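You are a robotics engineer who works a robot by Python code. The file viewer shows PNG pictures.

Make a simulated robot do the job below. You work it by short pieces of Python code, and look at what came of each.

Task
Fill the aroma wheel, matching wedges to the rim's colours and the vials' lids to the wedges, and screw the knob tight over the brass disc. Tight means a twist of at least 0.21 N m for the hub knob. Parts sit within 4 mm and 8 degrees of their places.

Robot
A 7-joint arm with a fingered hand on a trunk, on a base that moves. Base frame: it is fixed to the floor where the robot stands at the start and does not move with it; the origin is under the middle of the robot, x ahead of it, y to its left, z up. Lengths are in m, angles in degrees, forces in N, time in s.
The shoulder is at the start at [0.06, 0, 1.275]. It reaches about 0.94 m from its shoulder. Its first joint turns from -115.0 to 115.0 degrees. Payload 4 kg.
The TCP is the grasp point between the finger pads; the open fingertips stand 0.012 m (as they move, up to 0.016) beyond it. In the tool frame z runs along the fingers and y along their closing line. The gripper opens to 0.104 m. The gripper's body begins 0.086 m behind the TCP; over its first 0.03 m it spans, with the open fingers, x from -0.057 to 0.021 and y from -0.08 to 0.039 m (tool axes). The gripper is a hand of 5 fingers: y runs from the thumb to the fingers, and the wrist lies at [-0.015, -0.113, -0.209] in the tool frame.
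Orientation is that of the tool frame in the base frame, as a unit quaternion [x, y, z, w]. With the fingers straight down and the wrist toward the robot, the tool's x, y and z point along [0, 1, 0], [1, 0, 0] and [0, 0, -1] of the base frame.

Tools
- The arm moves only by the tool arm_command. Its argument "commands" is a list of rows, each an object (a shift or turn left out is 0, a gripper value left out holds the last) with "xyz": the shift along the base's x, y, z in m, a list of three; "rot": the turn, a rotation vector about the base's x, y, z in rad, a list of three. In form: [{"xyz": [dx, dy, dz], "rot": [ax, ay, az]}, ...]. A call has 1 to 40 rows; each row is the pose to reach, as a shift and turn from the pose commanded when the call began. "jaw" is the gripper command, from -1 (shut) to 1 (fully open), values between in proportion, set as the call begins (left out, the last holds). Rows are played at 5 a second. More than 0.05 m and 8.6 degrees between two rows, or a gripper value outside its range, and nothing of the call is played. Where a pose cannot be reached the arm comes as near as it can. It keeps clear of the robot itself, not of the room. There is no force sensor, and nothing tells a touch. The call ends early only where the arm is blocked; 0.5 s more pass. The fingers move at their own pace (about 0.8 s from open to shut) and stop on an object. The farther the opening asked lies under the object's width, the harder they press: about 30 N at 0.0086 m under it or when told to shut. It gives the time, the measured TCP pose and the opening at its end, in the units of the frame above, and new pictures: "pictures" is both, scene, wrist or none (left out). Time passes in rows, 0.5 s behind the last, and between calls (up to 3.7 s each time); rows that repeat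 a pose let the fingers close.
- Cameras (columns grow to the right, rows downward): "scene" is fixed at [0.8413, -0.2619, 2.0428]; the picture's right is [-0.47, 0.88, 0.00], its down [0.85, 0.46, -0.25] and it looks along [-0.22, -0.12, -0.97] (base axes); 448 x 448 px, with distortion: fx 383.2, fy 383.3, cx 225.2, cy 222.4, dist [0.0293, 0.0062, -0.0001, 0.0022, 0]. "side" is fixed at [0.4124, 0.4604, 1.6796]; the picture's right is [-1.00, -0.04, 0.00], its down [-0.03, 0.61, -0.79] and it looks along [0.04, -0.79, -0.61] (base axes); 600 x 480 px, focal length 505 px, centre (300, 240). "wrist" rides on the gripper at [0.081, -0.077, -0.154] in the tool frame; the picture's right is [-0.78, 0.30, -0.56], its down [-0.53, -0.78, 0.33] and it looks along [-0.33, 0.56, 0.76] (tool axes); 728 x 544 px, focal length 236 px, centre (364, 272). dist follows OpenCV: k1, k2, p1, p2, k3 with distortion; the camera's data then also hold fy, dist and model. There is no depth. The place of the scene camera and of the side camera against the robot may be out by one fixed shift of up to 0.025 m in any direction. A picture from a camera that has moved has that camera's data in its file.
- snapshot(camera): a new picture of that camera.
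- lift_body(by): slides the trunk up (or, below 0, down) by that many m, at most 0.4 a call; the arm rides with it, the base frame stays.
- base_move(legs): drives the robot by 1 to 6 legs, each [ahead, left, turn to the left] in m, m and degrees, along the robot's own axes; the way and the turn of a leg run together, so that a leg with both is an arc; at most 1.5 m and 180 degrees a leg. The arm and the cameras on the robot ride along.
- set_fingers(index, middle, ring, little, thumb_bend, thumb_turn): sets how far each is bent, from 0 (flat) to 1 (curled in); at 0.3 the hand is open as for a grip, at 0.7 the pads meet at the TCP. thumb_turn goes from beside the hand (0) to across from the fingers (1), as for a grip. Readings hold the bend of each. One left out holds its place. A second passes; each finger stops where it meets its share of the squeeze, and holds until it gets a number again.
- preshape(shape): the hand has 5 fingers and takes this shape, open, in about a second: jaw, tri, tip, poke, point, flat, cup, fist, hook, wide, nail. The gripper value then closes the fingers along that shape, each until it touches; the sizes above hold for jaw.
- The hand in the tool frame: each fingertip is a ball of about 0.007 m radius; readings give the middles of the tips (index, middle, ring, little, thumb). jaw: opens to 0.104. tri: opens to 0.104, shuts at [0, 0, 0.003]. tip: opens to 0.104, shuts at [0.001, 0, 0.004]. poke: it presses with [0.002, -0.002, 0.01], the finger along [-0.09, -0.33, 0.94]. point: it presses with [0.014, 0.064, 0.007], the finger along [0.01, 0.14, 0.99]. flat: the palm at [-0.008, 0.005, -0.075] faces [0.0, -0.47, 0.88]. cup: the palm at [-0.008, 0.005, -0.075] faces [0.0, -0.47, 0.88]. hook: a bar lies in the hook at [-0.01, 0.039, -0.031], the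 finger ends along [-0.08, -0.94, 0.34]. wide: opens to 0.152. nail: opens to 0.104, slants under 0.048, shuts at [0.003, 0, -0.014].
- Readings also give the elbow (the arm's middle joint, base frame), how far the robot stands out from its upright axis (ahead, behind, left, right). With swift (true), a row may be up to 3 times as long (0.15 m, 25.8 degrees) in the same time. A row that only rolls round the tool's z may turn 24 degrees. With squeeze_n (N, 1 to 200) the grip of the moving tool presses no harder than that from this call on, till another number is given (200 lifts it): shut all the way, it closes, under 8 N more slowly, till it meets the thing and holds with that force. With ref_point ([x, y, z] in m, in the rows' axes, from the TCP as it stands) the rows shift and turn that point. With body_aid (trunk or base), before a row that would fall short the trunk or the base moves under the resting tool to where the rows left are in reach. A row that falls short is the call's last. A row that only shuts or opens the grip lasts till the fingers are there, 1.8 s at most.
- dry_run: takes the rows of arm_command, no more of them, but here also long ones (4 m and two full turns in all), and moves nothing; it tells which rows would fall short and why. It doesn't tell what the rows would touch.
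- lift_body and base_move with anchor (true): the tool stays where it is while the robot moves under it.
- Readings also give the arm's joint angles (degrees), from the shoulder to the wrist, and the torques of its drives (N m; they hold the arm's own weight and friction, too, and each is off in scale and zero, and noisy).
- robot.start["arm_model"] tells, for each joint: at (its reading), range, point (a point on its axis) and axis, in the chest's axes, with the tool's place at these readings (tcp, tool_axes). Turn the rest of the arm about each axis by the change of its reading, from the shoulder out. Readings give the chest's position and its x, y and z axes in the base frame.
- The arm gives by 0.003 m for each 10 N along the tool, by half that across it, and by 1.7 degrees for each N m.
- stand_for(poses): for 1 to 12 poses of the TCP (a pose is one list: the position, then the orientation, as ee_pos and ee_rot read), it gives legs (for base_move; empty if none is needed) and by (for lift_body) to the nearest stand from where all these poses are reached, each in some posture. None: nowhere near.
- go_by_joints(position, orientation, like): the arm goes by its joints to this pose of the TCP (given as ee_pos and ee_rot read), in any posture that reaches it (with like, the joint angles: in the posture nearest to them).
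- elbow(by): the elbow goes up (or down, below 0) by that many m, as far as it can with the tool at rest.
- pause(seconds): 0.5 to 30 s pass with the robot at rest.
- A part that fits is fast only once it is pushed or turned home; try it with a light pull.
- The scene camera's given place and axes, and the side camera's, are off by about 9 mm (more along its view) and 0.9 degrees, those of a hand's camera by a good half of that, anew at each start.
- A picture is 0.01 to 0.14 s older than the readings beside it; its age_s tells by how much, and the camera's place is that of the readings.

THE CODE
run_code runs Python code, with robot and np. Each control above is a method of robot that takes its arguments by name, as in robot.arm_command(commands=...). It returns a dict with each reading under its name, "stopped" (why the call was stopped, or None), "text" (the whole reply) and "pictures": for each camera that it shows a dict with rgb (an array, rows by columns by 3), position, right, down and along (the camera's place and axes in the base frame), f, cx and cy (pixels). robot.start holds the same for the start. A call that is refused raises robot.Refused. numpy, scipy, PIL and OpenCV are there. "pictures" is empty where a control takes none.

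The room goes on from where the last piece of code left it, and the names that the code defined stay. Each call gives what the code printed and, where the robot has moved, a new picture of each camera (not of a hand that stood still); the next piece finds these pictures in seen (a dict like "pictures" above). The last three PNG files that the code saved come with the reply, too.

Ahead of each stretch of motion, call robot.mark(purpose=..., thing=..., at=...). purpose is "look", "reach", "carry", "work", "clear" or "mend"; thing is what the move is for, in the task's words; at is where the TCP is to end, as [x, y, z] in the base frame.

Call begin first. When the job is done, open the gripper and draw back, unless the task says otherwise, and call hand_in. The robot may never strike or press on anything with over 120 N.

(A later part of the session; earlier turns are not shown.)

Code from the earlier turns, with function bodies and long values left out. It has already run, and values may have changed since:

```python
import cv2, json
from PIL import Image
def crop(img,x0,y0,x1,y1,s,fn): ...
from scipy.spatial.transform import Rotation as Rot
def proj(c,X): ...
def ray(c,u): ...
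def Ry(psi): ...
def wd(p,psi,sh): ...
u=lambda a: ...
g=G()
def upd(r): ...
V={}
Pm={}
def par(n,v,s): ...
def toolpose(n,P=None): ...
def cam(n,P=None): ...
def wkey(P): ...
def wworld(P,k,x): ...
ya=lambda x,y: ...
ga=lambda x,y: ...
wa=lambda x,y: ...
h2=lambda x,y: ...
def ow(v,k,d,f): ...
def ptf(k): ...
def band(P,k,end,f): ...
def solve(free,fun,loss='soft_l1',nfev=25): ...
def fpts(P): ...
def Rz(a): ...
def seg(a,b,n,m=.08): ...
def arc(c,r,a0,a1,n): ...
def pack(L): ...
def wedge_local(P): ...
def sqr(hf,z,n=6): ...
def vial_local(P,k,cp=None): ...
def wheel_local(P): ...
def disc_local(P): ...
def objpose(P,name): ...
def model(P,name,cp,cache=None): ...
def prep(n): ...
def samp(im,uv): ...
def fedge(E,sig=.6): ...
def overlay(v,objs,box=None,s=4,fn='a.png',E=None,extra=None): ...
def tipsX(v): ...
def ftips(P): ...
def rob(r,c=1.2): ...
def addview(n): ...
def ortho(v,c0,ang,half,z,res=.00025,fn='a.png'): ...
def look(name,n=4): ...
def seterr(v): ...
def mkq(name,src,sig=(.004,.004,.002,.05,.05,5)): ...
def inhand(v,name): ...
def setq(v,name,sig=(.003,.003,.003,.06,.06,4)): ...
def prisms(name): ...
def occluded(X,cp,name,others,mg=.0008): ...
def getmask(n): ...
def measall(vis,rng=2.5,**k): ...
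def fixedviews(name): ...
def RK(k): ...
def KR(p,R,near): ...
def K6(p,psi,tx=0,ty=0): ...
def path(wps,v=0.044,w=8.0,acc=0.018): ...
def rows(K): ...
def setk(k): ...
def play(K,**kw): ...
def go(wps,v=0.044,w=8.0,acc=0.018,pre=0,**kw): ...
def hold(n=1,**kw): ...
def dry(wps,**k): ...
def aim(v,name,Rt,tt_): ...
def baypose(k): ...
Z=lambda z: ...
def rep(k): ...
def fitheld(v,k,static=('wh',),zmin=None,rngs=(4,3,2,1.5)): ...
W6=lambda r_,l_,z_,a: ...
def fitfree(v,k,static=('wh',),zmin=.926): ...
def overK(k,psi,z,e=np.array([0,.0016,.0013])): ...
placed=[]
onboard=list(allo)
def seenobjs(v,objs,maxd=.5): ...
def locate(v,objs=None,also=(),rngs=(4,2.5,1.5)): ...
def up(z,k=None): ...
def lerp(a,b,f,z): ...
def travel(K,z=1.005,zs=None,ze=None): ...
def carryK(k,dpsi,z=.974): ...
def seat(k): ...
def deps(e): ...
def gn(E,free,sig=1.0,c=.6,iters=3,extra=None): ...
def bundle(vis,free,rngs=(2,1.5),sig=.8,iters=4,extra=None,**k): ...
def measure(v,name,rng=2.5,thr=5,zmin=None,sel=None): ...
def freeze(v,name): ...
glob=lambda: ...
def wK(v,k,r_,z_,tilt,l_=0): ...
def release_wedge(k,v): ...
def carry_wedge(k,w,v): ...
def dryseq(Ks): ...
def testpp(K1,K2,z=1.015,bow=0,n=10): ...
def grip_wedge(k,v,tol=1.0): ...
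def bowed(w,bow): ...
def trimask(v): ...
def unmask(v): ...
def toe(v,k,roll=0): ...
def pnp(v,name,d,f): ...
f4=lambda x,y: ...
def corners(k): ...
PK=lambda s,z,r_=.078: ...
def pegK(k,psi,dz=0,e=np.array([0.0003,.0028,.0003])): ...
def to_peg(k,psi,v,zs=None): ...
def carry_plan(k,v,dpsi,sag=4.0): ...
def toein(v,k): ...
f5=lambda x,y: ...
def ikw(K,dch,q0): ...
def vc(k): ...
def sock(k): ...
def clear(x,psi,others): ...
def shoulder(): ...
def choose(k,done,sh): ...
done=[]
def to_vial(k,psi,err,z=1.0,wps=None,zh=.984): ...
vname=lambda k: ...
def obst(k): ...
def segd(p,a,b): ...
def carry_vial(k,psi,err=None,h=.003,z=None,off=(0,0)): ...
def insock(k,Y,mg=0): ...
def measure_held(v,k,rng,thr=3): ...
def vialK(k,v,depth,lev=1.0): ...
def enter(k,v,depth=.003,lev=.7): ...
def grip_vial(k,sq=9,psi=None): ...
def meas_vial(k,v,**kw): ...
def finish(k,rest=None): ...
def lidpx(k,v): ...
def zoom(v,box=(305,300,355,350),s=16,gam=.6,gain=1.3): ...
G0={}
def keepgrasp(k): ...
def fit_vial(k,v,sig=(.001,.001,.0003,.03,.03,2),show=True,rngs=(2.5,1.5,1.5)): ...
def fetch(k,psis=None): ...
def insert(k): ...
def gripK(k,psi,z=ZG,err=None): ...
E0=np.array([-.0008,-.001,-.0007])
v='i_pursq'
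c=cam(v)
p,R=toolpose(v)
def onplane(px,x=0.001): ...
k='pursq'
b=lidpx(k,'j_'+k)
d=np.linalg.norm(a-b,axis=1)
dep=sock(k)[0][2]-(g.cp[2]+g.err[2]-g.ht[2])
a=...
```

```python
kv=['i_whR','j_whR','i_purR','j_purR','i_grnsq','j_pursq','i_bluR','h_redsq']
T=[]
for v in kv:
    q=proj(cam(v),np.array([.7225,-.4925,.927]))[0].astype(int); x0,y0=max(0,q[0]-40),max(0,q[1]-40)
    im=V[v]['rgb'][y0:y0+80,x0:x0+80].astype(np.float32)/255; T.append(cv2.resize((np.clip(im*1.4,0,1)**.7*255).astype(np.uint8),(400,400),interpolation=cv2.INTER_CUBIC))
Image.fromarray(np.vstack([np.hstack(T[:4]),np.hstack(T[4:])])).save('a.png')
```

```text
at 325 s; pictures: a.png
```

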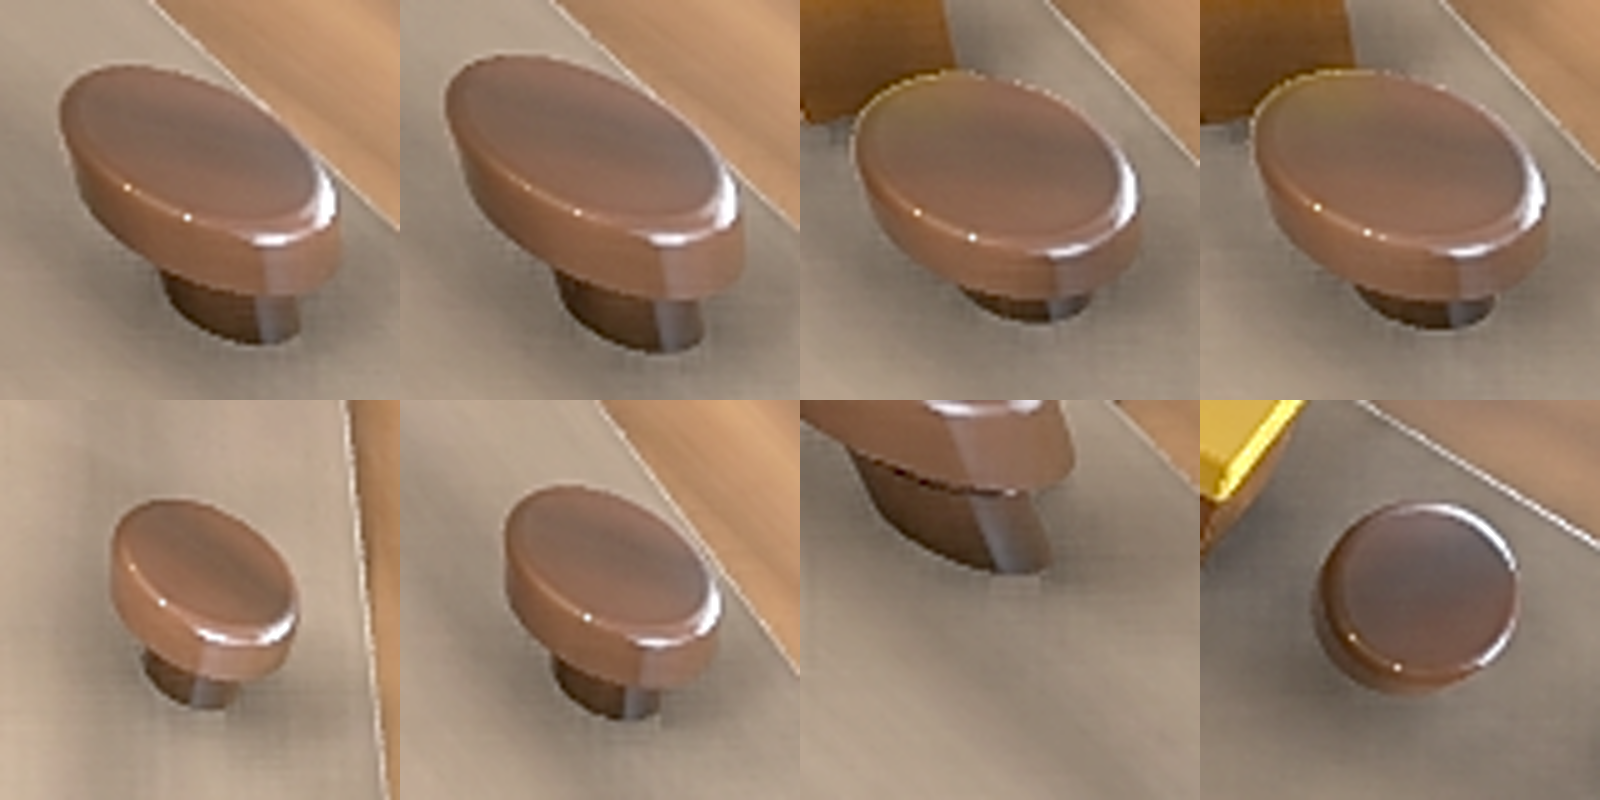

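```python
def knob_local(P,cp=None):
    rh,H,hb,rs=P['kd']; L=[(arc([0,0,H],rh-.0006,0,360,36),0),(arc([0,0,hb],rh,0,360,36),1),(arc([0,0,0],rs,0,360,24),1)]
    if cp is not None:
        az=np.degrees(np.arctan2(cp[1],cp[0])); d=np.hypot(cp[0],cp[1])
        for r_,z0,z1 in((rh,hb,H-.002),(rs,0,hb)):
            for s in(-1,1):
                e=u(az+s*np.degrees(np.arccos(min(r_/d,1))))*r_; L+=[(seg(e+[0,0,z0],e+[0,0,z1],6,.1),2)]
    return pack(L)
def ksel(v,name):
    cp=cam(v)['position']; R,t=objpose(Pm,name); rh,H,hb,rs=Pm['kd']
    def f(X,F):
        l=(X-t)@R; c=(cp-t)@R; s=(hb-l[:,2])/(c[2]-l[:,2]); y=l+s[:,None]*(c-l); hid=(l[:,2]<hb-1e-4)&(np.linalg.norm(y[:,:2],axis=1)<rh+.0008)
        near=(l[:,2]>H-1e-4)&(l[:,:2]@c[:2]>0.2*rh*np.linalg.norm(c[:2]))
        return ~hid&~near
    return f
par('kd',[.0158,.029,.0175,.009],.003); par('p_knob',[.7225,-.4925,0],[.004,.004,1e-3])
kv=['i_whR','j_whR','i_purR','j_purR','i_grnsq','j_grnsq','j_pursq','i_pursq','h_redsq','h_purR','g_purR','g_redsq','bm2','h_grnR']
for rng in (5,4,3,2,1.5):
    E=[e for e in (measure(v,'p_knob',rng,sel=ksel(v,'p_knob')) for v in kv) if e]; sd=gn(E,['p_knob','kd'],.8,max(.6,rng*.35),4)
    print(Pm['p_knob'],Pm['kd']*1e3,len(g.res),np.median(np.abs(g.res)))
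print(sd)
T=[]
for v in ['i_whR','i_purR','i_grnsq','j_pursq','h_redsq','h_purR']:
    q=proj(cam(v),np.array([.7225,-.4925,.927]))[0].astype(int); x0,y0=max(0,q[0]-40),max(0,q[1]-40); T.append(overlay(v,['p_knob'],(x0,y0,x0+80,y0+80),6,None,E))
Image.fromarray(np.vstack([np.hstack(T[:3]),np.hstack(T[3:])])).save('a.png')
```

```text
[ 0.7223 -0.4936 -0.    ] [15.2468 27.9643 15.9655  9.0706] 722 0.3637474101603032
[ 0.7223 -0.4936 -0.    ] [15.3089 27.9527 16.0063  9.1472] 710 0.31202915788948143
[ 0.7222 -0.4936 -0.    ] [15.3093 27.9483 16.039   9.1497] 711 0.31205124679932317
[ 0.7223 -0.4936 -0.    ] [15.286  27.9135 15.9696  9.1993] 708 0.299913293245083
[ 0.7223 -0.4936 -0.    ] [15.2812 27.8881 15.9521  9.2245] 707 0.2942944576561513
{'p_knob': array([0.0001, 0.    , 0.001 ]), 'kd': array([0.    , 0.0001, 0.0002, 0.0001])}
at 325 s; pictures: a.png
```

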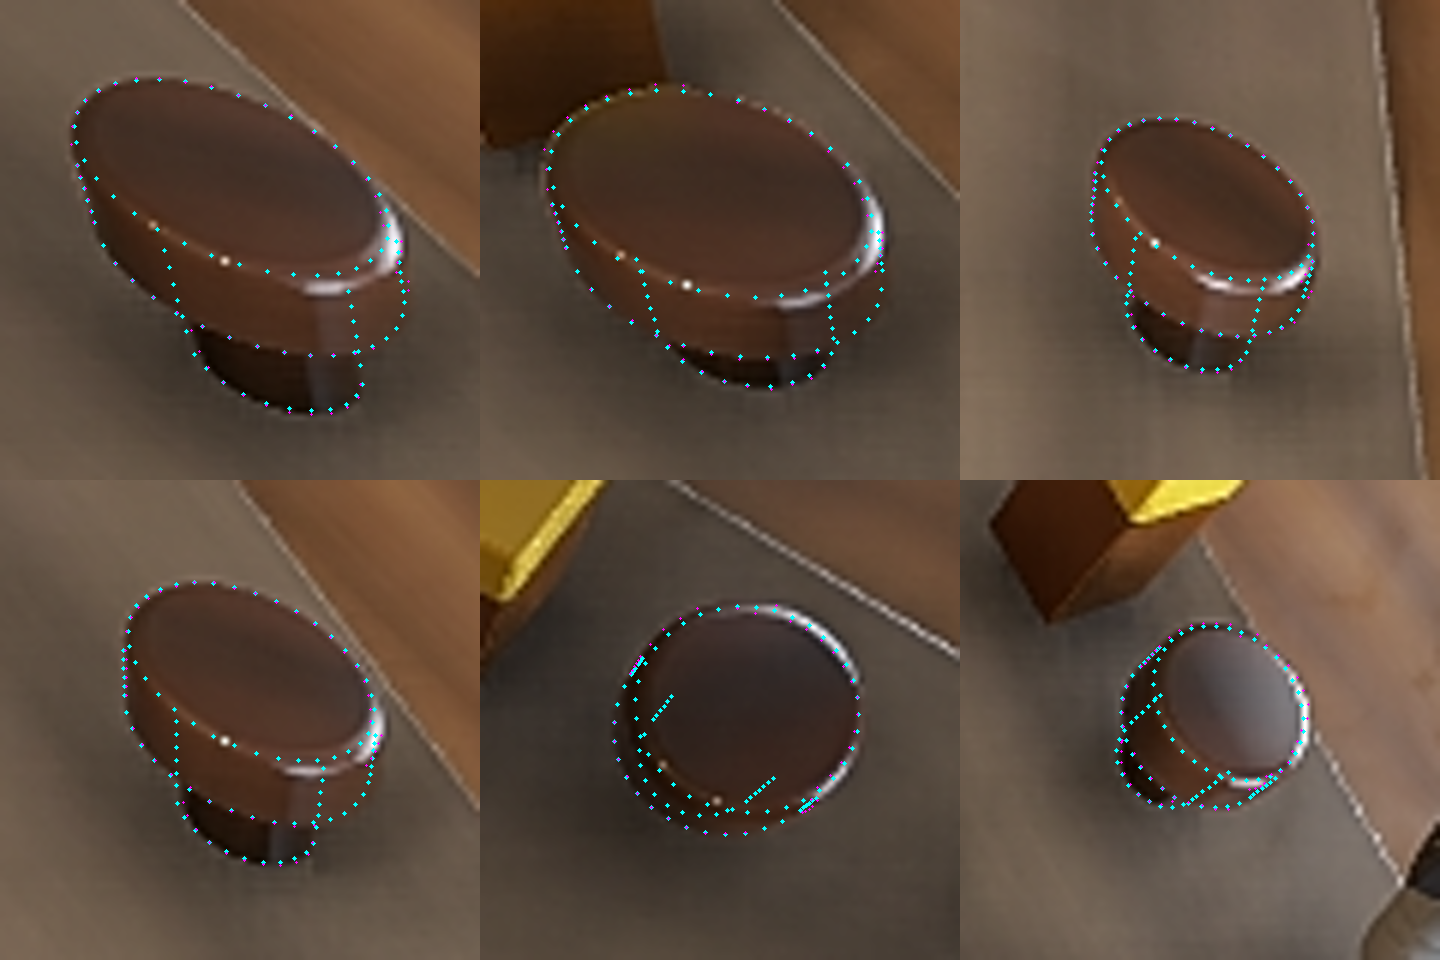

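```python
_m0=measure
def measure(v,name,rng=2.5,thr=5,zmin=None,sel=None):
    if name.endswith('knob'):
        ks=ksel(v,name); s0=sel; sel=lambda X,F:ks(X,F)&(s0(X,F) if s0 else True)
    return _m0(v,name,rng,thr,zmin,sel)
_pr0=prisms
def prisms(name):
    if name.endswith('knob'):
        R,t=objpose(Pm,name); ngon=lambda r,n=12:[(np.cos(a),np.sin(a),r) for a in np.arange(n)*2*np.pi/n]
        return [(R,t,ngon(.0153),.016,.028,name),(R,t,ngon(.0092),0,.016,name)]
    return _pr0(name)
onboard.append('p_knob'); print(onboard)
am=robot.start['arm_model']; print(am)
print(shoulder())
xd=Pm['p_disc'][:2]
for psi in (-66,-45,-23,0,25):
    K=K6(np.r_[xd,.92],psi); print(psi,round(wd(K[:3],psi,shoulder()),3),end=' '); dryseq([up(1.01),up(1.0,K),K])
H=np.r_[Pm['wh'][:2],.96]
for a,b in((-6,60),(-6,-150)):
    Ks=[up(1.01),K6(H+[0,0,.04],a)]+[K6(H,p) for p in np.linspace(a,b,abs(a-b)//6+1)]; print(a,b,[round(k[3]) for k in Ks]); dryseq(Ks)
```

```text
['p_disc', 'p_knob']
{'at': [80.81, 32.5, -46.17, 91.45, 51.34, 93.41, -137.22], 'range': [[-112.0, 112.0], [-18.0, 155.0], [-147.0, 147.0], [2.0, 152.0], [-164.0, 164.0], [-115.0, 115.0], [-172.0, 172.0]], 'point': [[0.0603, 0.001, -0.0999], [0.0603, 0.0011, 0.0001], [0.0694, -0.0545, 0.0887], [0.0904, -0.1843, 0.2954], [0.0209, -0.2603, 0.2515], [-0.1269, -0.4218, 0.158], [-0.0848, -0.4218, 0.1021]], 'axis': [[-0.0003, -0.0009, -1.0], [0.9872, 0.1597, -0.0004], [0.086, -0.5297, 0.8438], [0.7807, -0.4903, -0.3874], [-0.6209, -0.6785, -0.3926], [0.5427, -0.7334, 0.4093], [0.6016, -0.0006, -0.7988]], 'slides': [False, False, False, False, False, False, False], 'tcp': [-0.0135, -0.407, -0.0513], 'tool_axes': [[-0.0003, 1.0, -0.001], [1.0, 0.0003, -0.0003], [-0.0003, -0.001, -1.0]]}
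[ 0.1689 -0.2553  1.2761]
-66 0.291 every row is in reach
-45 0.27 every row is in reach
-23 0.267 every row is in reach
0 0.286 every row is in reach
25 0.323 every row is in reach
-6 60 [-8, -6, -6, 0, 6, 12, 18, 24, 30, 36, 42, 48, 54, 60]
would fall short: row 13, 14 (row 13: joint 4 at its end (1 is at the shoulder); short by 0.002 m and 7.0 degrees; no clear posture reaches the last pose from here; it does with the base 0.1 m ahead and 0.0 to the left; it does with the tool turned by [-15.0, -26.0, 0.0] degrees about the base axes; with body_aid the robot looks for a place from which the rows are in reach)
-6 -150 [-8, -6, -6, -12, -18, -24, -30, -36, -42, -48, -54, -60, -66, -72, -78, -84, -90, -96, -102, -108, -114, -120, -126, -132, -138, -144, -150]
every row is in reach
at 325 s; pictures: scene, wrist, side
```

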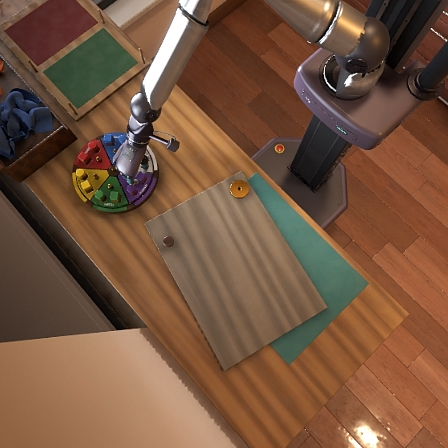

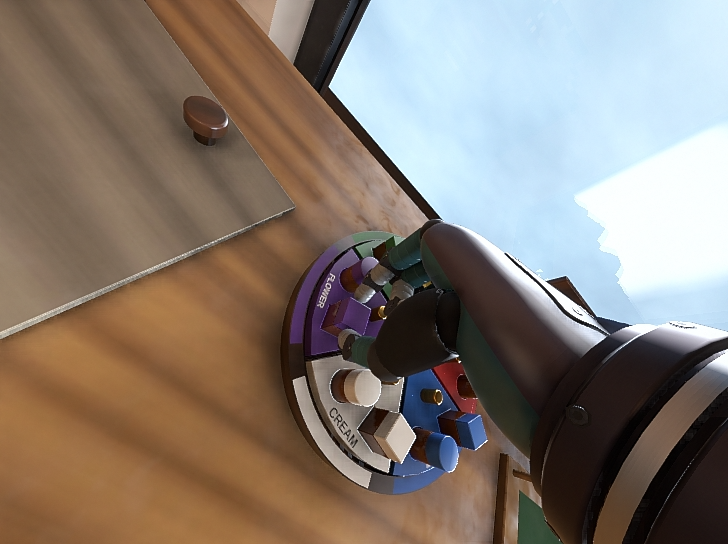

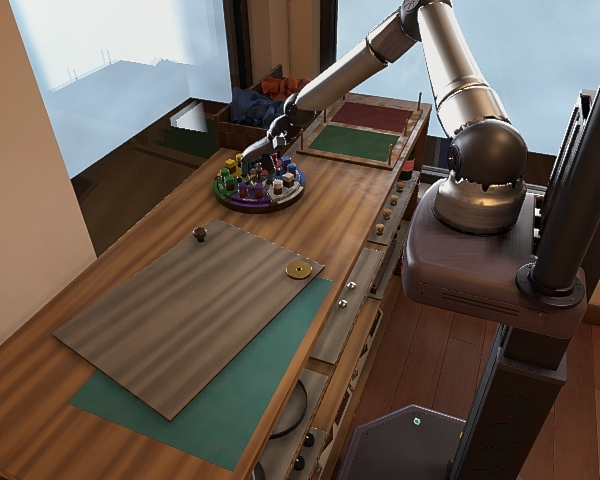

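```python
kv=['i_redsq','i_grnR','i_yelsq','i_grnsq','i_redR','i_blusq','i_bluR','i_yelR']
T=[]
for v in kv:
    q=proj(cam(v),np.r_[Pm['wh'][:2],.94])[0].astype(int); x0,y0=max(0,q[0]-25),max(0,q[1]-25)
    X=np.vstack([arc(np.r_[Pm['wh'][:2],z],.00375,0,360,16)[0] for z in (.9495,.9316)])
    T.append(overlay(v,[],(x0,y0,x0+50,y0+50),8,None,extra=X))
Image.fromarray(np.vstack([np.hstack(T[:4]),np.hstack(T[4:])])).save('a.png')
v='h_bluR'; q=proj(cam('g_blusq'),np.r_[Pm['p_disc'][:2],.916])[0].astype(int); print(q)
overlay('g_blusq',['p_disc'],(max(0,q[0]-70),q[1]-70,max(0,q[0]-70)+140,min(544,q[1]+70)),6,'b.png'); print(Pm['dd'],Pm['dz'],Pm['p_disc'])
```

```text
[314 386]
[0.0287 0.0074 0.005 ] [-0.0006] [ 0.4775 -0.3875 -0.    ]
at 325 s; pictures: a.png, b.png
```

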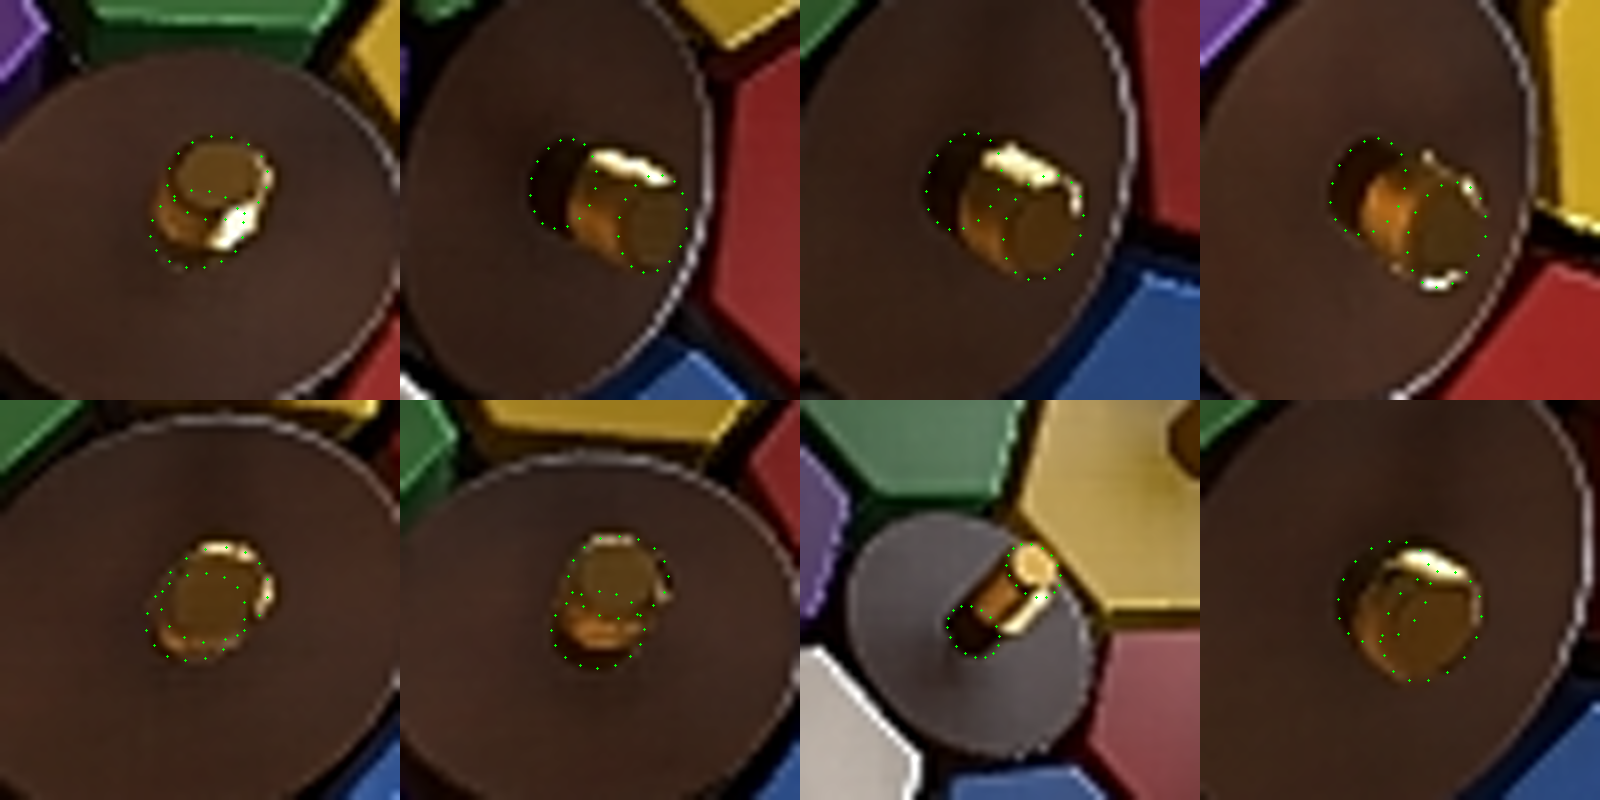

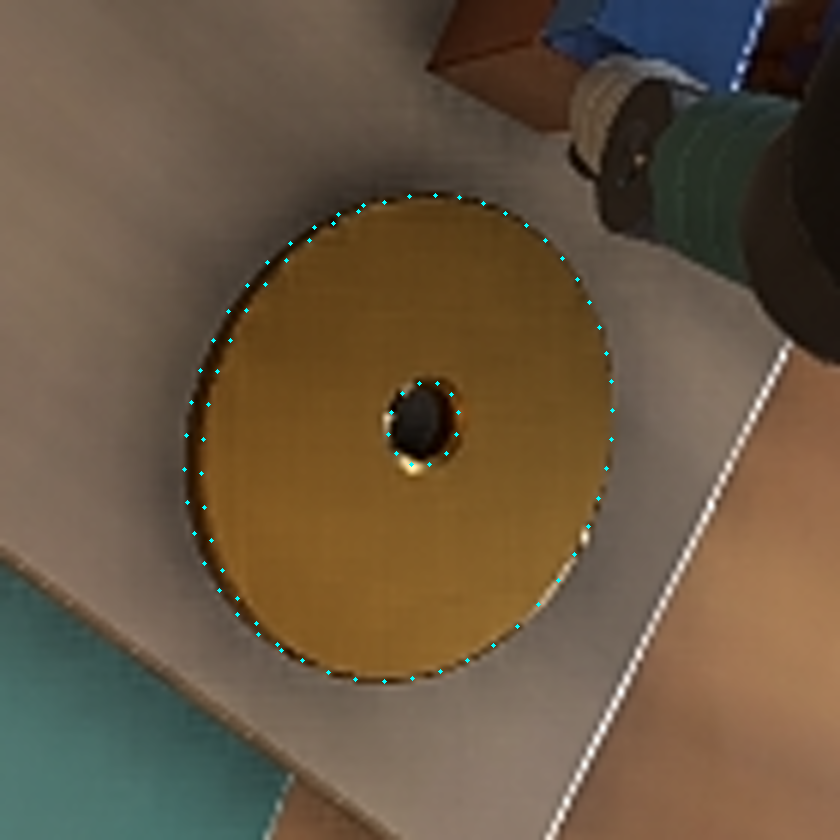

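```python
robot.mark(purpose='clear',thing=vname('pursq'),at=[float(x) for x in up(1.0)[:3]])
go([up(1.0)])
PD=np.array([-.0008,-.0005,0]); psi=-42
def tiltK(p,psi,a):
    # a>0 lowers the thumb side
    R=Ry(psi)@Rot.from_rotvec([np.radians(-a),0,0]).as_matrix(); return KR(p,R,psi)
Kt=tiltK(np.r_[Pm['p_disc'][:2],.942]-Ry(psi)@PD-E0,psi,1.2); print(Kt,(RK(Kt)@[0,-.035,0])[2])
robot.mark(purpose='reach',thing='brass disc',at=[float(x) for x in np.r_[Pm['p_disc'][:2],.92]])
r=robot.preshape(shape='tri'); upd(r); print(r['fingertips'],r['gripper_width'])
a=g.k; wps=[lerp(a,Kt,.3,1.0),lerp(a,Kt,.85,.975),Kt]
if dry(wps):
    go(wps,jaw=.31); print(np.array(g.r['fingertips'])*1e3); look('h_disc'); Image.fromarray(V['h_disc']['rgb']).save('a.png')
```

```text
t 326.1 p [ 0.5969 -0.6574  0.9989] err mm [ 0.1 -0.8 -1.1] rot [ 0.03 -0.2  -0.06] w 0.0256 q [ 60.4  63.8  42.3  85.5 -28.8  16.8 -30.5]
[  0.4792  -0.3863   0.9427 -42.      -0.803   -0.8918] -0.0007329846958824988
[[0.0078, 0.0583, 0.0034], [-0.0091, 0.0531, 0.0044], [-0.025, -0.0082, -0.056], [-0.0362, -0.0079, -0.0621], [-0.0003, -0.0588, 0.0016]] 0.0997
every row is in reach

t 330.2 p [ 0.4794 -0.3872  0.9432] err mm [ 0.2 -0.9  0.5] rot [-0.06  0.01  0.01] w 0.0682 q [  8.6  51.6   9.2 137.3  24.6 -49.   -4.9]
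[[  8.9  41.3   3.8]
 [ -9.   40.7   4.1]
 [-25.   -8.2 -56. ]
 [-36.2  -7.9 -62.1]
 [  0.2 -41.6   2.6]]
at 330 s; pictures: scene, wrist, side, a.png
```

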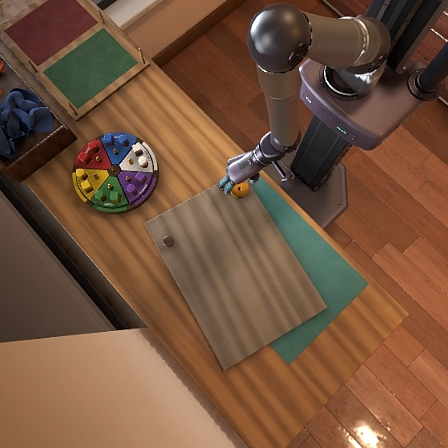

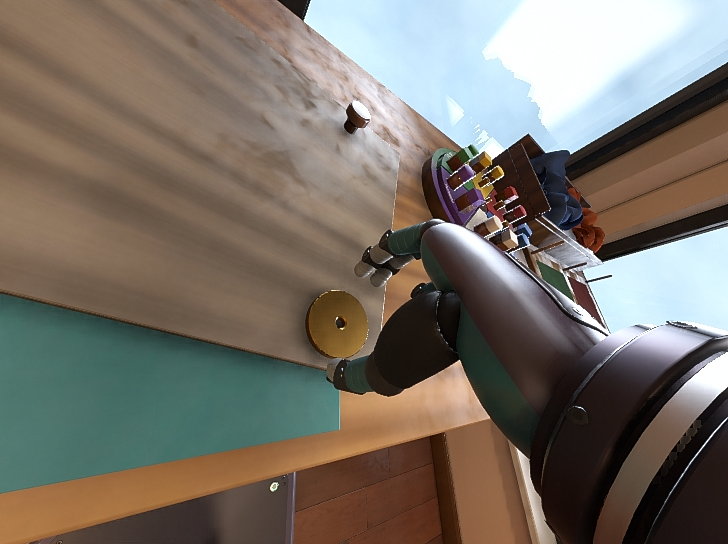

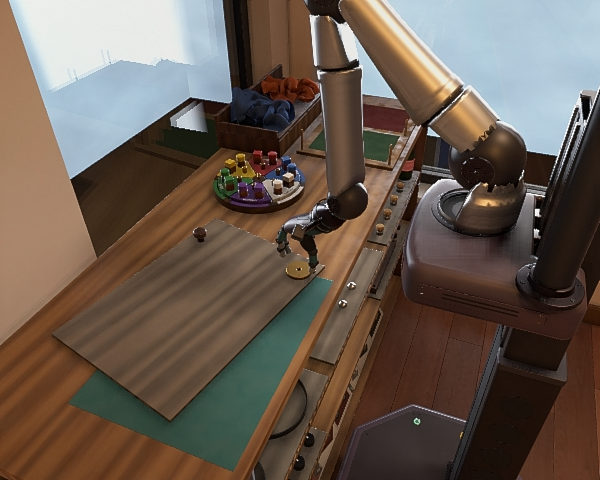

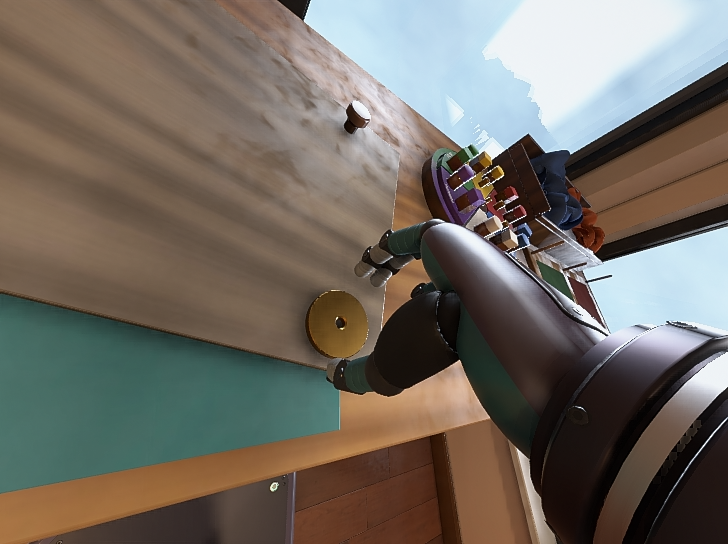

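```python
PALM=np.array([(728,544),(728,318),(640,320),(608,330),(520,252),(470,220),(432,215),(415,228),(410,285),(380,320),(366,350),(366,375),(385,398),(410,390),(456,362),(490,420),(528,458),(530,510),(542,544)],np.int32)
def handmask(v):
    c=V[v]; m=np.ones(c['rgb'].shape[:2],np.uint8); cv2.fillPoly(m,[PALM],0); p,R=toolpose(v); P=lambda t:tuple(int(x) for x in proj(cam(v),p+R@t)[0].round())
    for i in (0,1):
        t=c['tips'][i]; a=t+[0,.008,-.010]; b=np.array([t[0],.02+.5*t[1],-.028]); cv2.line(m,P(t),P(a),0,21); cv2.line(m,P(a),P(b),0,27); cv2.line(m,P(b),(432+10*i,238+15*i),0,32)
    t=c['tips'][4]; a=t+[0,-.004,-.012]; cv2.line(m,P(t),P(a),0,25); cv2.line(m,P(a),(385,int(P(a)[1])),0,38); c['mask']=m; return m
def tipsX(v):
    p,R=toolpose(v);c=cam(v);out=[]
    for t in V[v]['tips'][[0,1,4]]:
        x=p+R@t;d=x-c['position'];d/=np.linalg.norm(d);a=np.cross(d,[0,0,1]);a/=np.linalg.norm(a);b=np.cross(d,a)
        out+=[x+.007*(a*np.cos(w)+b*np.sin(w)) for w in np.linspace(0,6.28,40)]
    return np.array(out)
v='h_disc'; m=handmask(v); L=seenobjs(v,onboard+placed+['wh'],.7); bundle({v:L},['v_'+v],(4,2.5,1.5)); seterr(v)
bundle({v:['p_disc']},['p_disc'],(2,1.5)); print(Pm['p_disc'])
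o=overlay(v,['p_disc'],(280,200,460,420),4,None,g.E,tipsX(v)); mm=cv2.resize(m[200:420,280:460],None,fx=4,fy=4,interpolation=cv2.INTER_NEAREST); cs,_=cv2.findContours(1-mm,cv2.RETR_LIST,cv2.CHAIN_APPROX_NONE); cv2.drawContours(o,cs,-1,(255,0,0),1); Image.fromarray(o).save('a.png')
p,R=toolpose(v); print('tips world',((p+V[v]['tips'][[0,1,4]]@R.T)-np.r_[Pm['p_disc'][:2],Pm['zb'][0]])*1e3)
```

```text
n 959 med 0.291
tool [ 0.478  -0.3883  0.9425] err mm [-1.2 -2.  -0.2] [-0.07  0.05  0.07]
n 72 med 0.233
[ 0.4775 -0.3875 -0.    ]
tips world [[ 37.2448 -21.8242  30.3056]
 [ 24.8413 -34.7444  30.0201]
 [-30.2472  27.1052  29.7644]]
at 330 s; pictures: a.png
```

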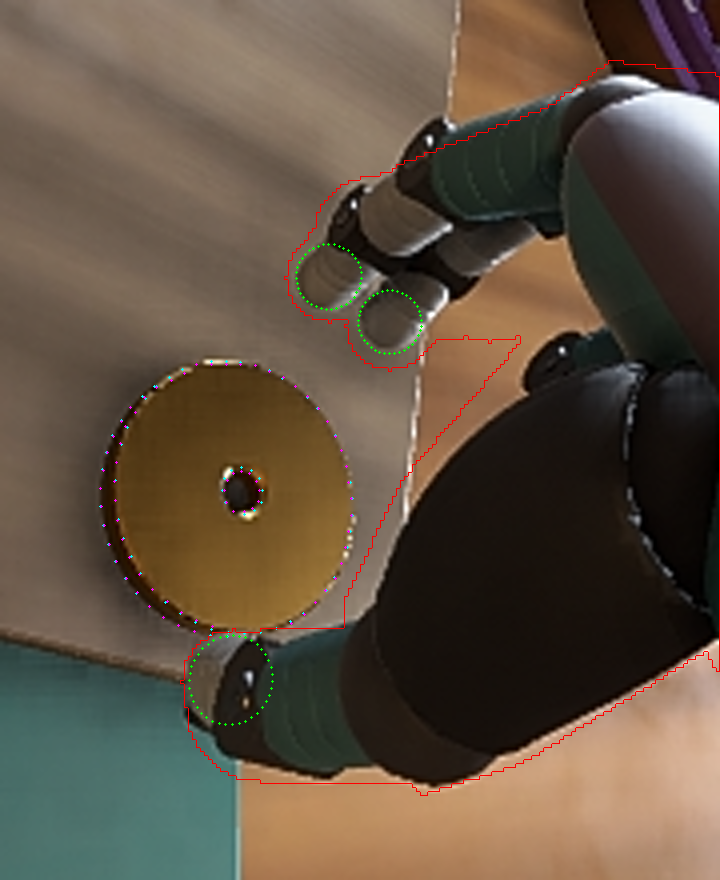

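```python
tq0=np.array(g.r['joint torques'])
K=g.k+np.r_[-.0004,.0006,-.0235,0,0,0]; go([K],v=.012,acc=.008); tq1=np.array(g.r['joint torques']); print(tq0,tq1,np.array(g.r['fingertips'])[[0,1,4]]*1e3)
r=hold(1,jaw=-1,squeeze_n=14); print(r['joint torques'],np.array(r['fingertips'])[[0,1,4]]*1e3)
v='g_disc'; look(v); handmask(v); L=seenobjs(v,['p_knob']+placed+['wh'],.7)
par('q_disc',[*Pm['p_disc'][:2],Pm['zb'][0]+Pm['dz'][0],0,0,0],np.array([.003,.003,.0004,.02,.02,.01]))
bundle({v:L+['q_disc']},['v_'+v,'q_disc'],(4,2.5,1.5)); seterr(v); print(Pm['q_disc'],inhand(v,'q_disc'))
overlay(v,['q_disc'],(280,220,440,400),5,'a.png',g.E,tipsX(v)); fixedviews(v); crop(V['D'+v]['rgb'],265,225,335,295,12,'b.png')
p,R=toolpose(v); print('tips world',((p+V[v]['tips'][[0,1,4]]@R.T)-np.r_[Pm['q_disc'][:2],Pm['zb'][0]])*1e3)
```

```text
t 331.4 p [ 0.4787 -0.3859  0.9202] err mm [-0.1 -0.2  1. ] rot [-0.01 -0.1   0.16] w 0.0682 q [  8.3  57.1   9.  135.2  23.2 -52.3  -3.6]
[ -1.1  -13.96   0.33  -0.48  -0.04  -0.58  -0.2 ] [ -1.78 -14.67   0.63   0.06   0.05  -0.72  -0.19] [[  8.9  41.3   3.8]
 [ -9.   40.7   4.1]
 [  0.2 -41.6   2.6]]
t 333.1 p [ 0.4787 -0.3842  0.9199] err mm [-0.1  1.5  0.7] rot [-0.21  0.07  0.05] w 0.049 q [  8.3  57.2   9.  135.2  23.2 -52.3  -3.6]
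[-1.03, -15.2, -0.01, -0.84, 0.13, -0.87, -0.25] [[  8.5  29.3   3.4]
 [ -8.9  30.8   3.8]
 [ -0.3 -33.7   3.3]]
n 1002 med 0.308
tool [ 0.4774 -0.3857  0.9189] err mm [-1.4  0.  -0.3] [-0.04  0.09  0.13]
[ 0.4755 -0.386   0.9087 -0.0053 -0.0043 -0.    ] [-0.0014 -0.0014  0.0102]
tips world [[ 29.3538 -12.967    6.7519]
 [ 18.8637 -26.9317   6.4108]
 [-23.4293  22.5161   5.591 ]]
at 333 s; pictures: scene, wrist, side, a.png, b.png
```

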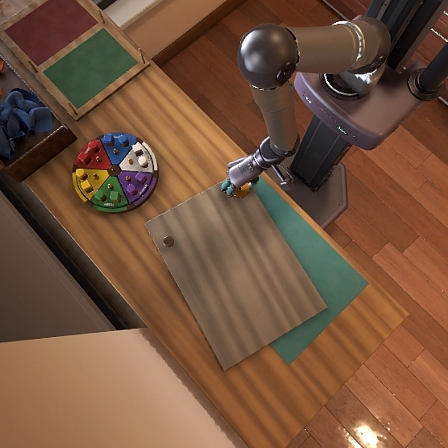

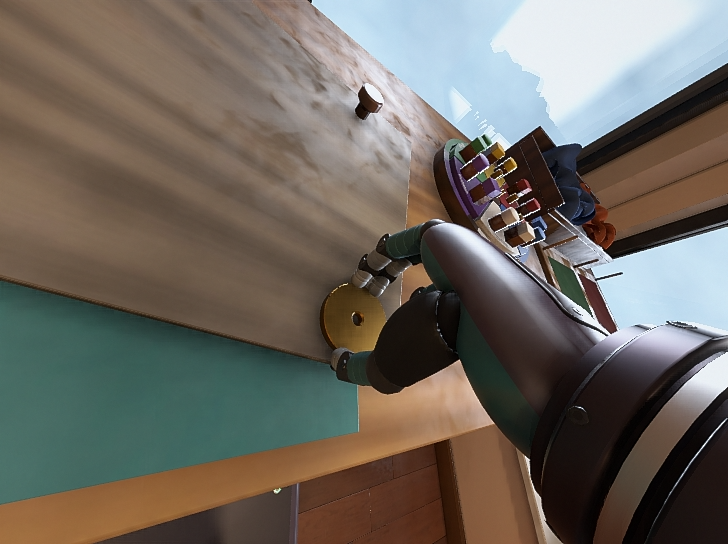

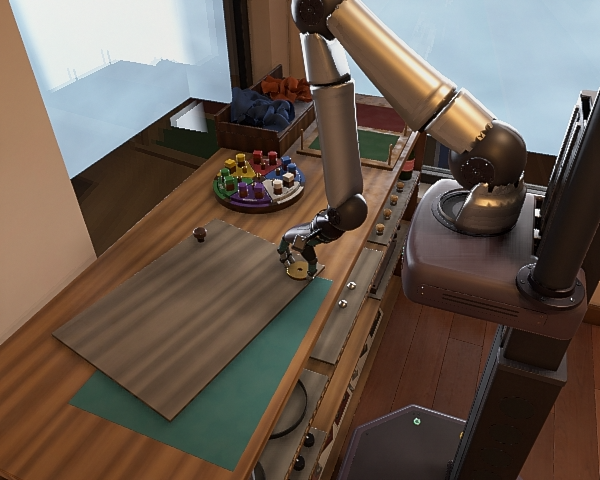

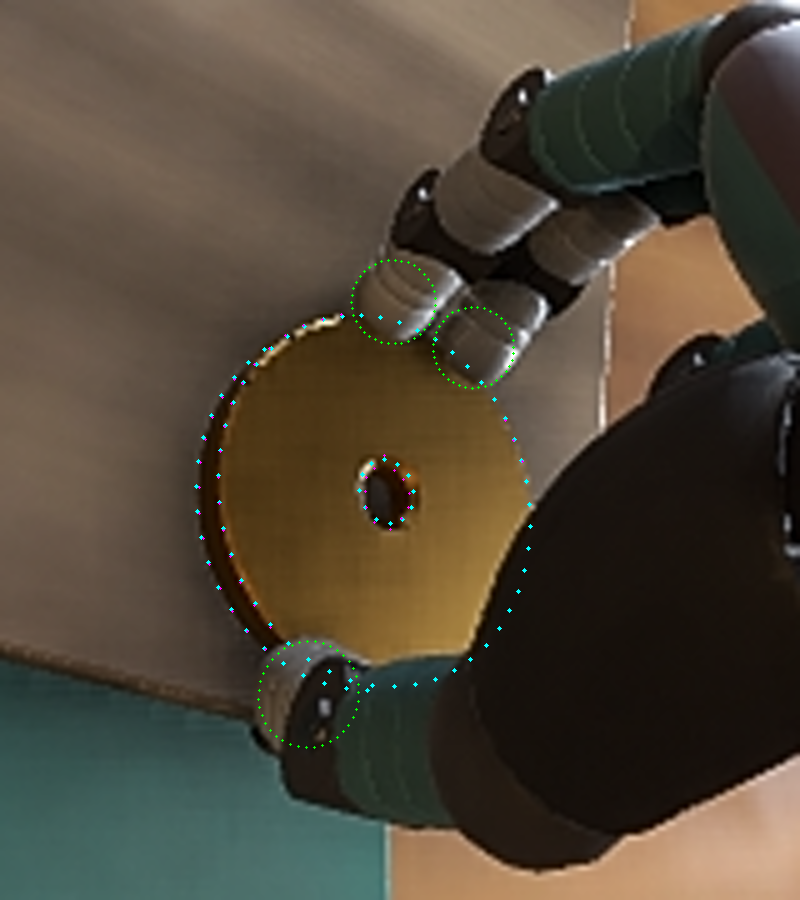

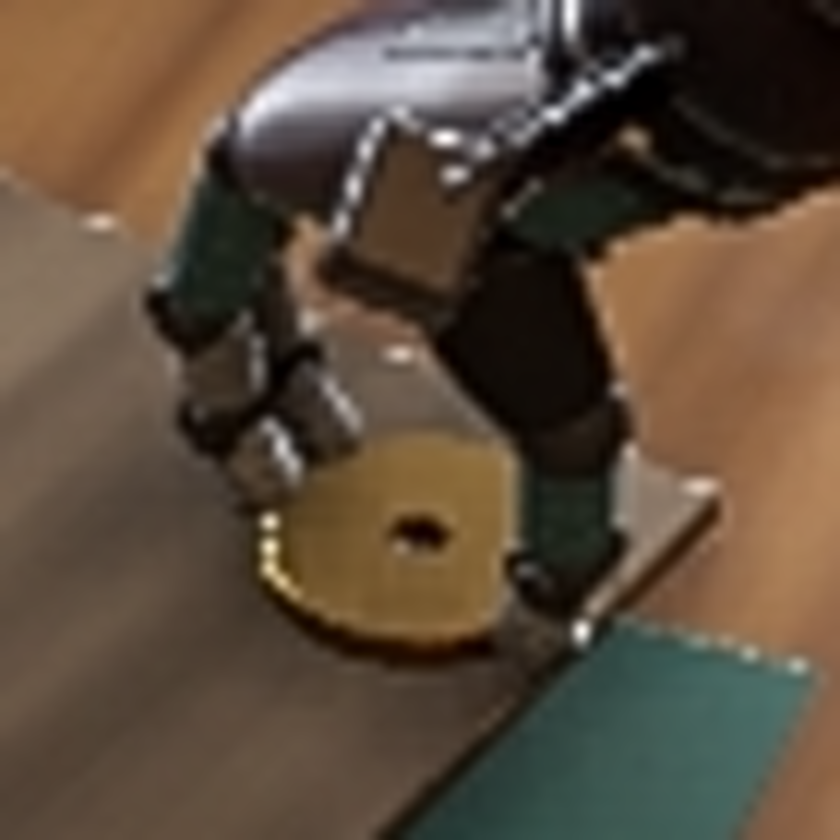

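```python
robot.mark(purpose='carry',thing='brass disc',at=[float(x) for x in np.r_[Pm['wh'][:2],.943]])
onboard.remove('p_disc'); go([g.k+Z(.02)],v=.008,acc=.005)
def fit_disc(v,sig=(.002,.002,.001,.05,.05,.01),static=True):
    look(v); handmask(v); L=seenobjs(v,onboard+placed+['wh'],.7); setq(v,'q_disc',sig); V[v]['occ']=['q_disc']; bundle({v:L},['v_'+v],(4,2.5,1.5)); seterr(v); V[v]['occ']=[]
    h0=g.ht.copy(); setq(v,'q_disc',sig); sd=bundle({v:['q_disc']},['q_disc'],(3,2,1.5)); t=Pm['q_disc']
    print('disc',t[:3],np.degrees(t[3:5]).round(1),'sd',(sd['q_disc'][:3]*1e3).round(2),np.degrees(sd['q_disc'][3:5]).round(1),'inhand',(inhand(v,'q_disc')*1e3).round(1),'was',(h0*1e3).round(1),(V[v]['tips'][[0,1,4]]*1e3).round(1).tolist())
    a_=overlay(v,['q_disc'],(300,250,420,380),6,None,g.E); b_=overlay(v,[],(300,250,420,380),6,None); Image.fromarray(np.hstack([a_,b_])).save('a.png')
fit_disc('l_disc')
```

```text
t 334.3 p [ 0.4781 -0.3868  0.9384] err mm [-0.7 -1.1 -0.8] rot [ 0.09 -0.05 -0.1 ] w 0.0447 q [  8.4  52.7   9.1 136.9  24.2 -49.6  -4.4]
n 907 med 0.295
tool [ 0.4773 -0.3876  0.9377] err mm [-1.4 -1.9 -1.5] [-0.07  0.05  0.11]
n 29 med 0.499
disc [ 0.4761 -0.3888  0.928 ] [-3.9 -0.6] sd [0.42 0.68 0.86] [1.3 2.1] inhand [-1.7 -0.4  9.7] was [-1.4 -1.4 10.2] [[9.5, 28.1, 4.2], [-8.9, 30.8, 3.8], [0.1, -29.5, 2.3]]
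at 334 s; pictures: scene, wrist, side, a.png
```

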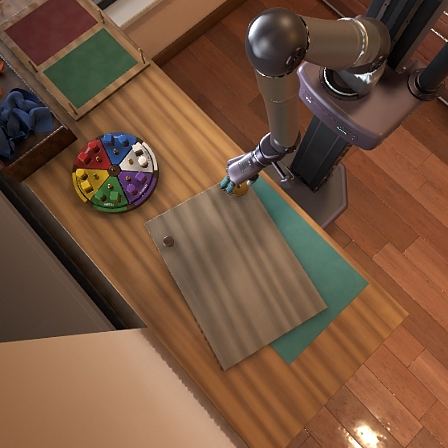

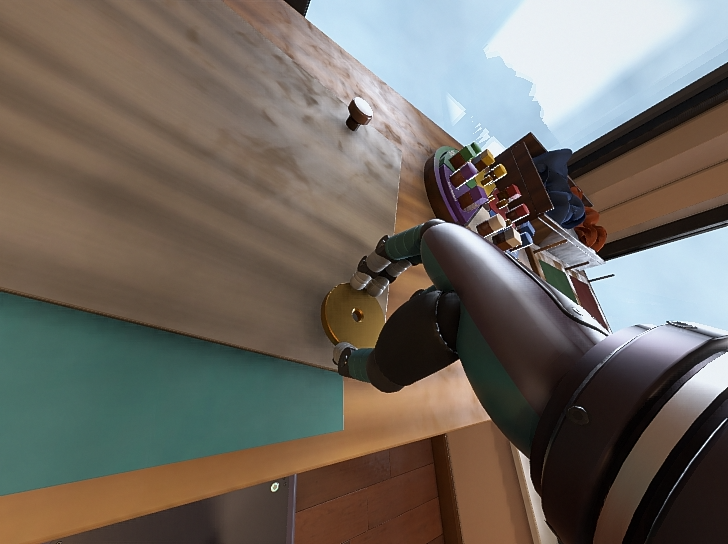

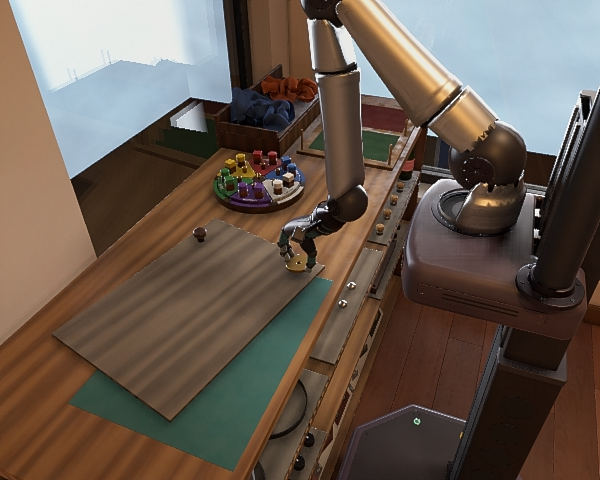

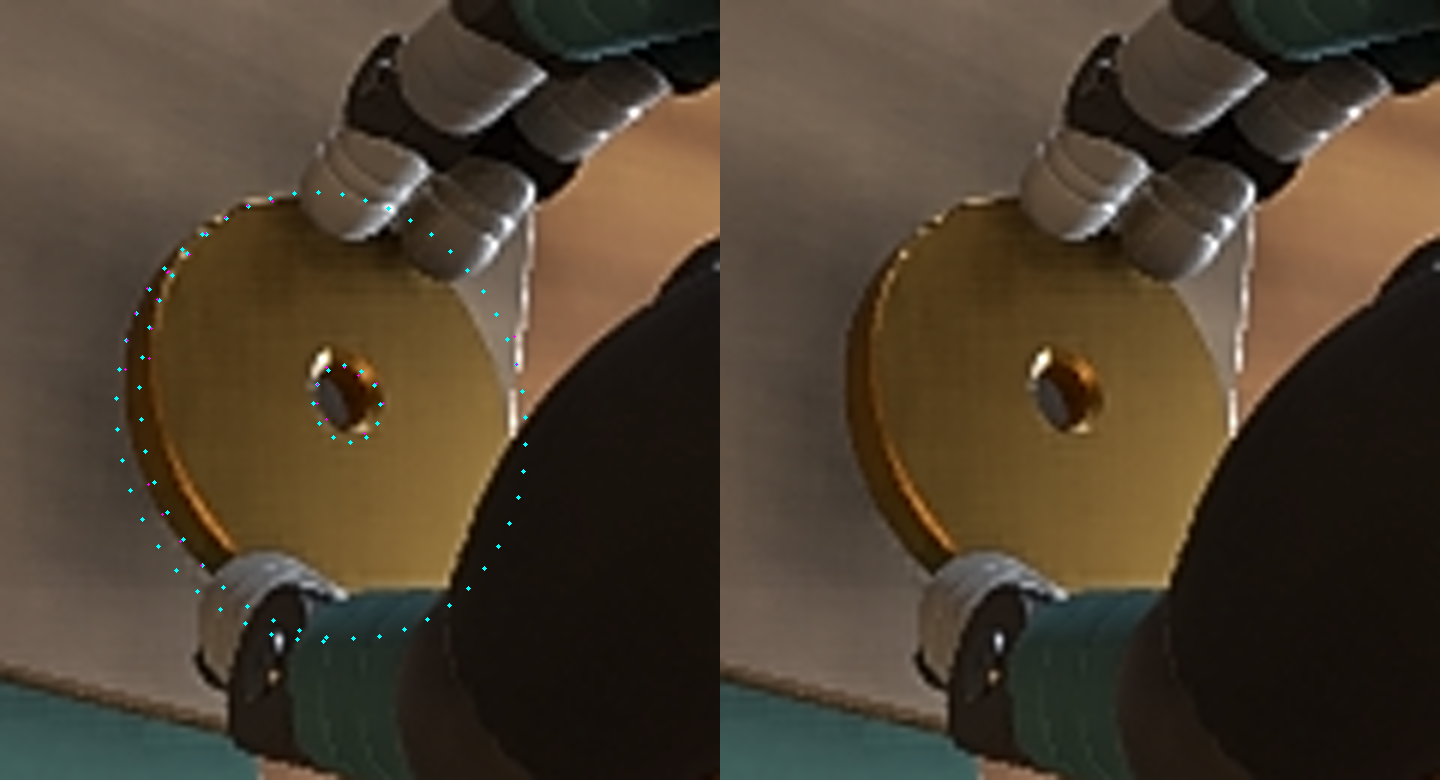

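```python
v='l_disc'; fixedviews(v)
g.ht=np.array([-.0014,-.0005,.014]); setq(v,'q_disc',(.003,.003,.005,.15,.15,.01))
sd=bundle({v:['q_disc'],'D'+v:['q_disc'],'S'+v:['q_disc']},['q_disc'],(4,3,3,2,1.5)); t=Pm['q_disc']
print('disc',t[:3],np.degrees(t[3:5]).round(1),'sd',(sd['q_disc'][:3]*1e3).round(2),np.degrees(sd['q_disc'][3:5]).round(1),'inhand',(inhand(v,'q_disc')*1e3).round(1))
p,R=toolpose(v); Ro,to=objpose(Pm,'q_disc'); l=((p+V[v]['tips'][[0,1,4]]@R.T)-to)@Ro; print('tips in disc frame r,z',np.c_[np.linalg.norm(l[:,:2],axis=1),l[:,2]]*1e3)
a_=overlay(v,['q_disc'],(300,250,420,380),6,None,g.E,tipsX(v)); b_=overlay('D'+v,['q_disc'],(270,230,330,295),12,None); Image.fromarray(np.hstack([a_,b_])).save('a.png')
print(np.degrees(Rot.from_matrix(g.hR@np.diag([1,-1,-1])).as_rotvec()), g.hR[:,2])
```

```text
n 148 med 0.387
disc [ 0.4756 -0.3874  0.9279] [4.1 5.1] sd [0.26 0.5  0.62] [0.7 1.5] inhand [-0.9 -1.7  9.8]
tips in disc frame r,z [[30.5661  9.599 ]
 [32.3673 10.2846]
 [28.6086  3.6912]]
[ 7.1773 -3.4666 48.0522] [ 0.004   0.1346 -0.9909]
at 334 s; pictures: a.png
```

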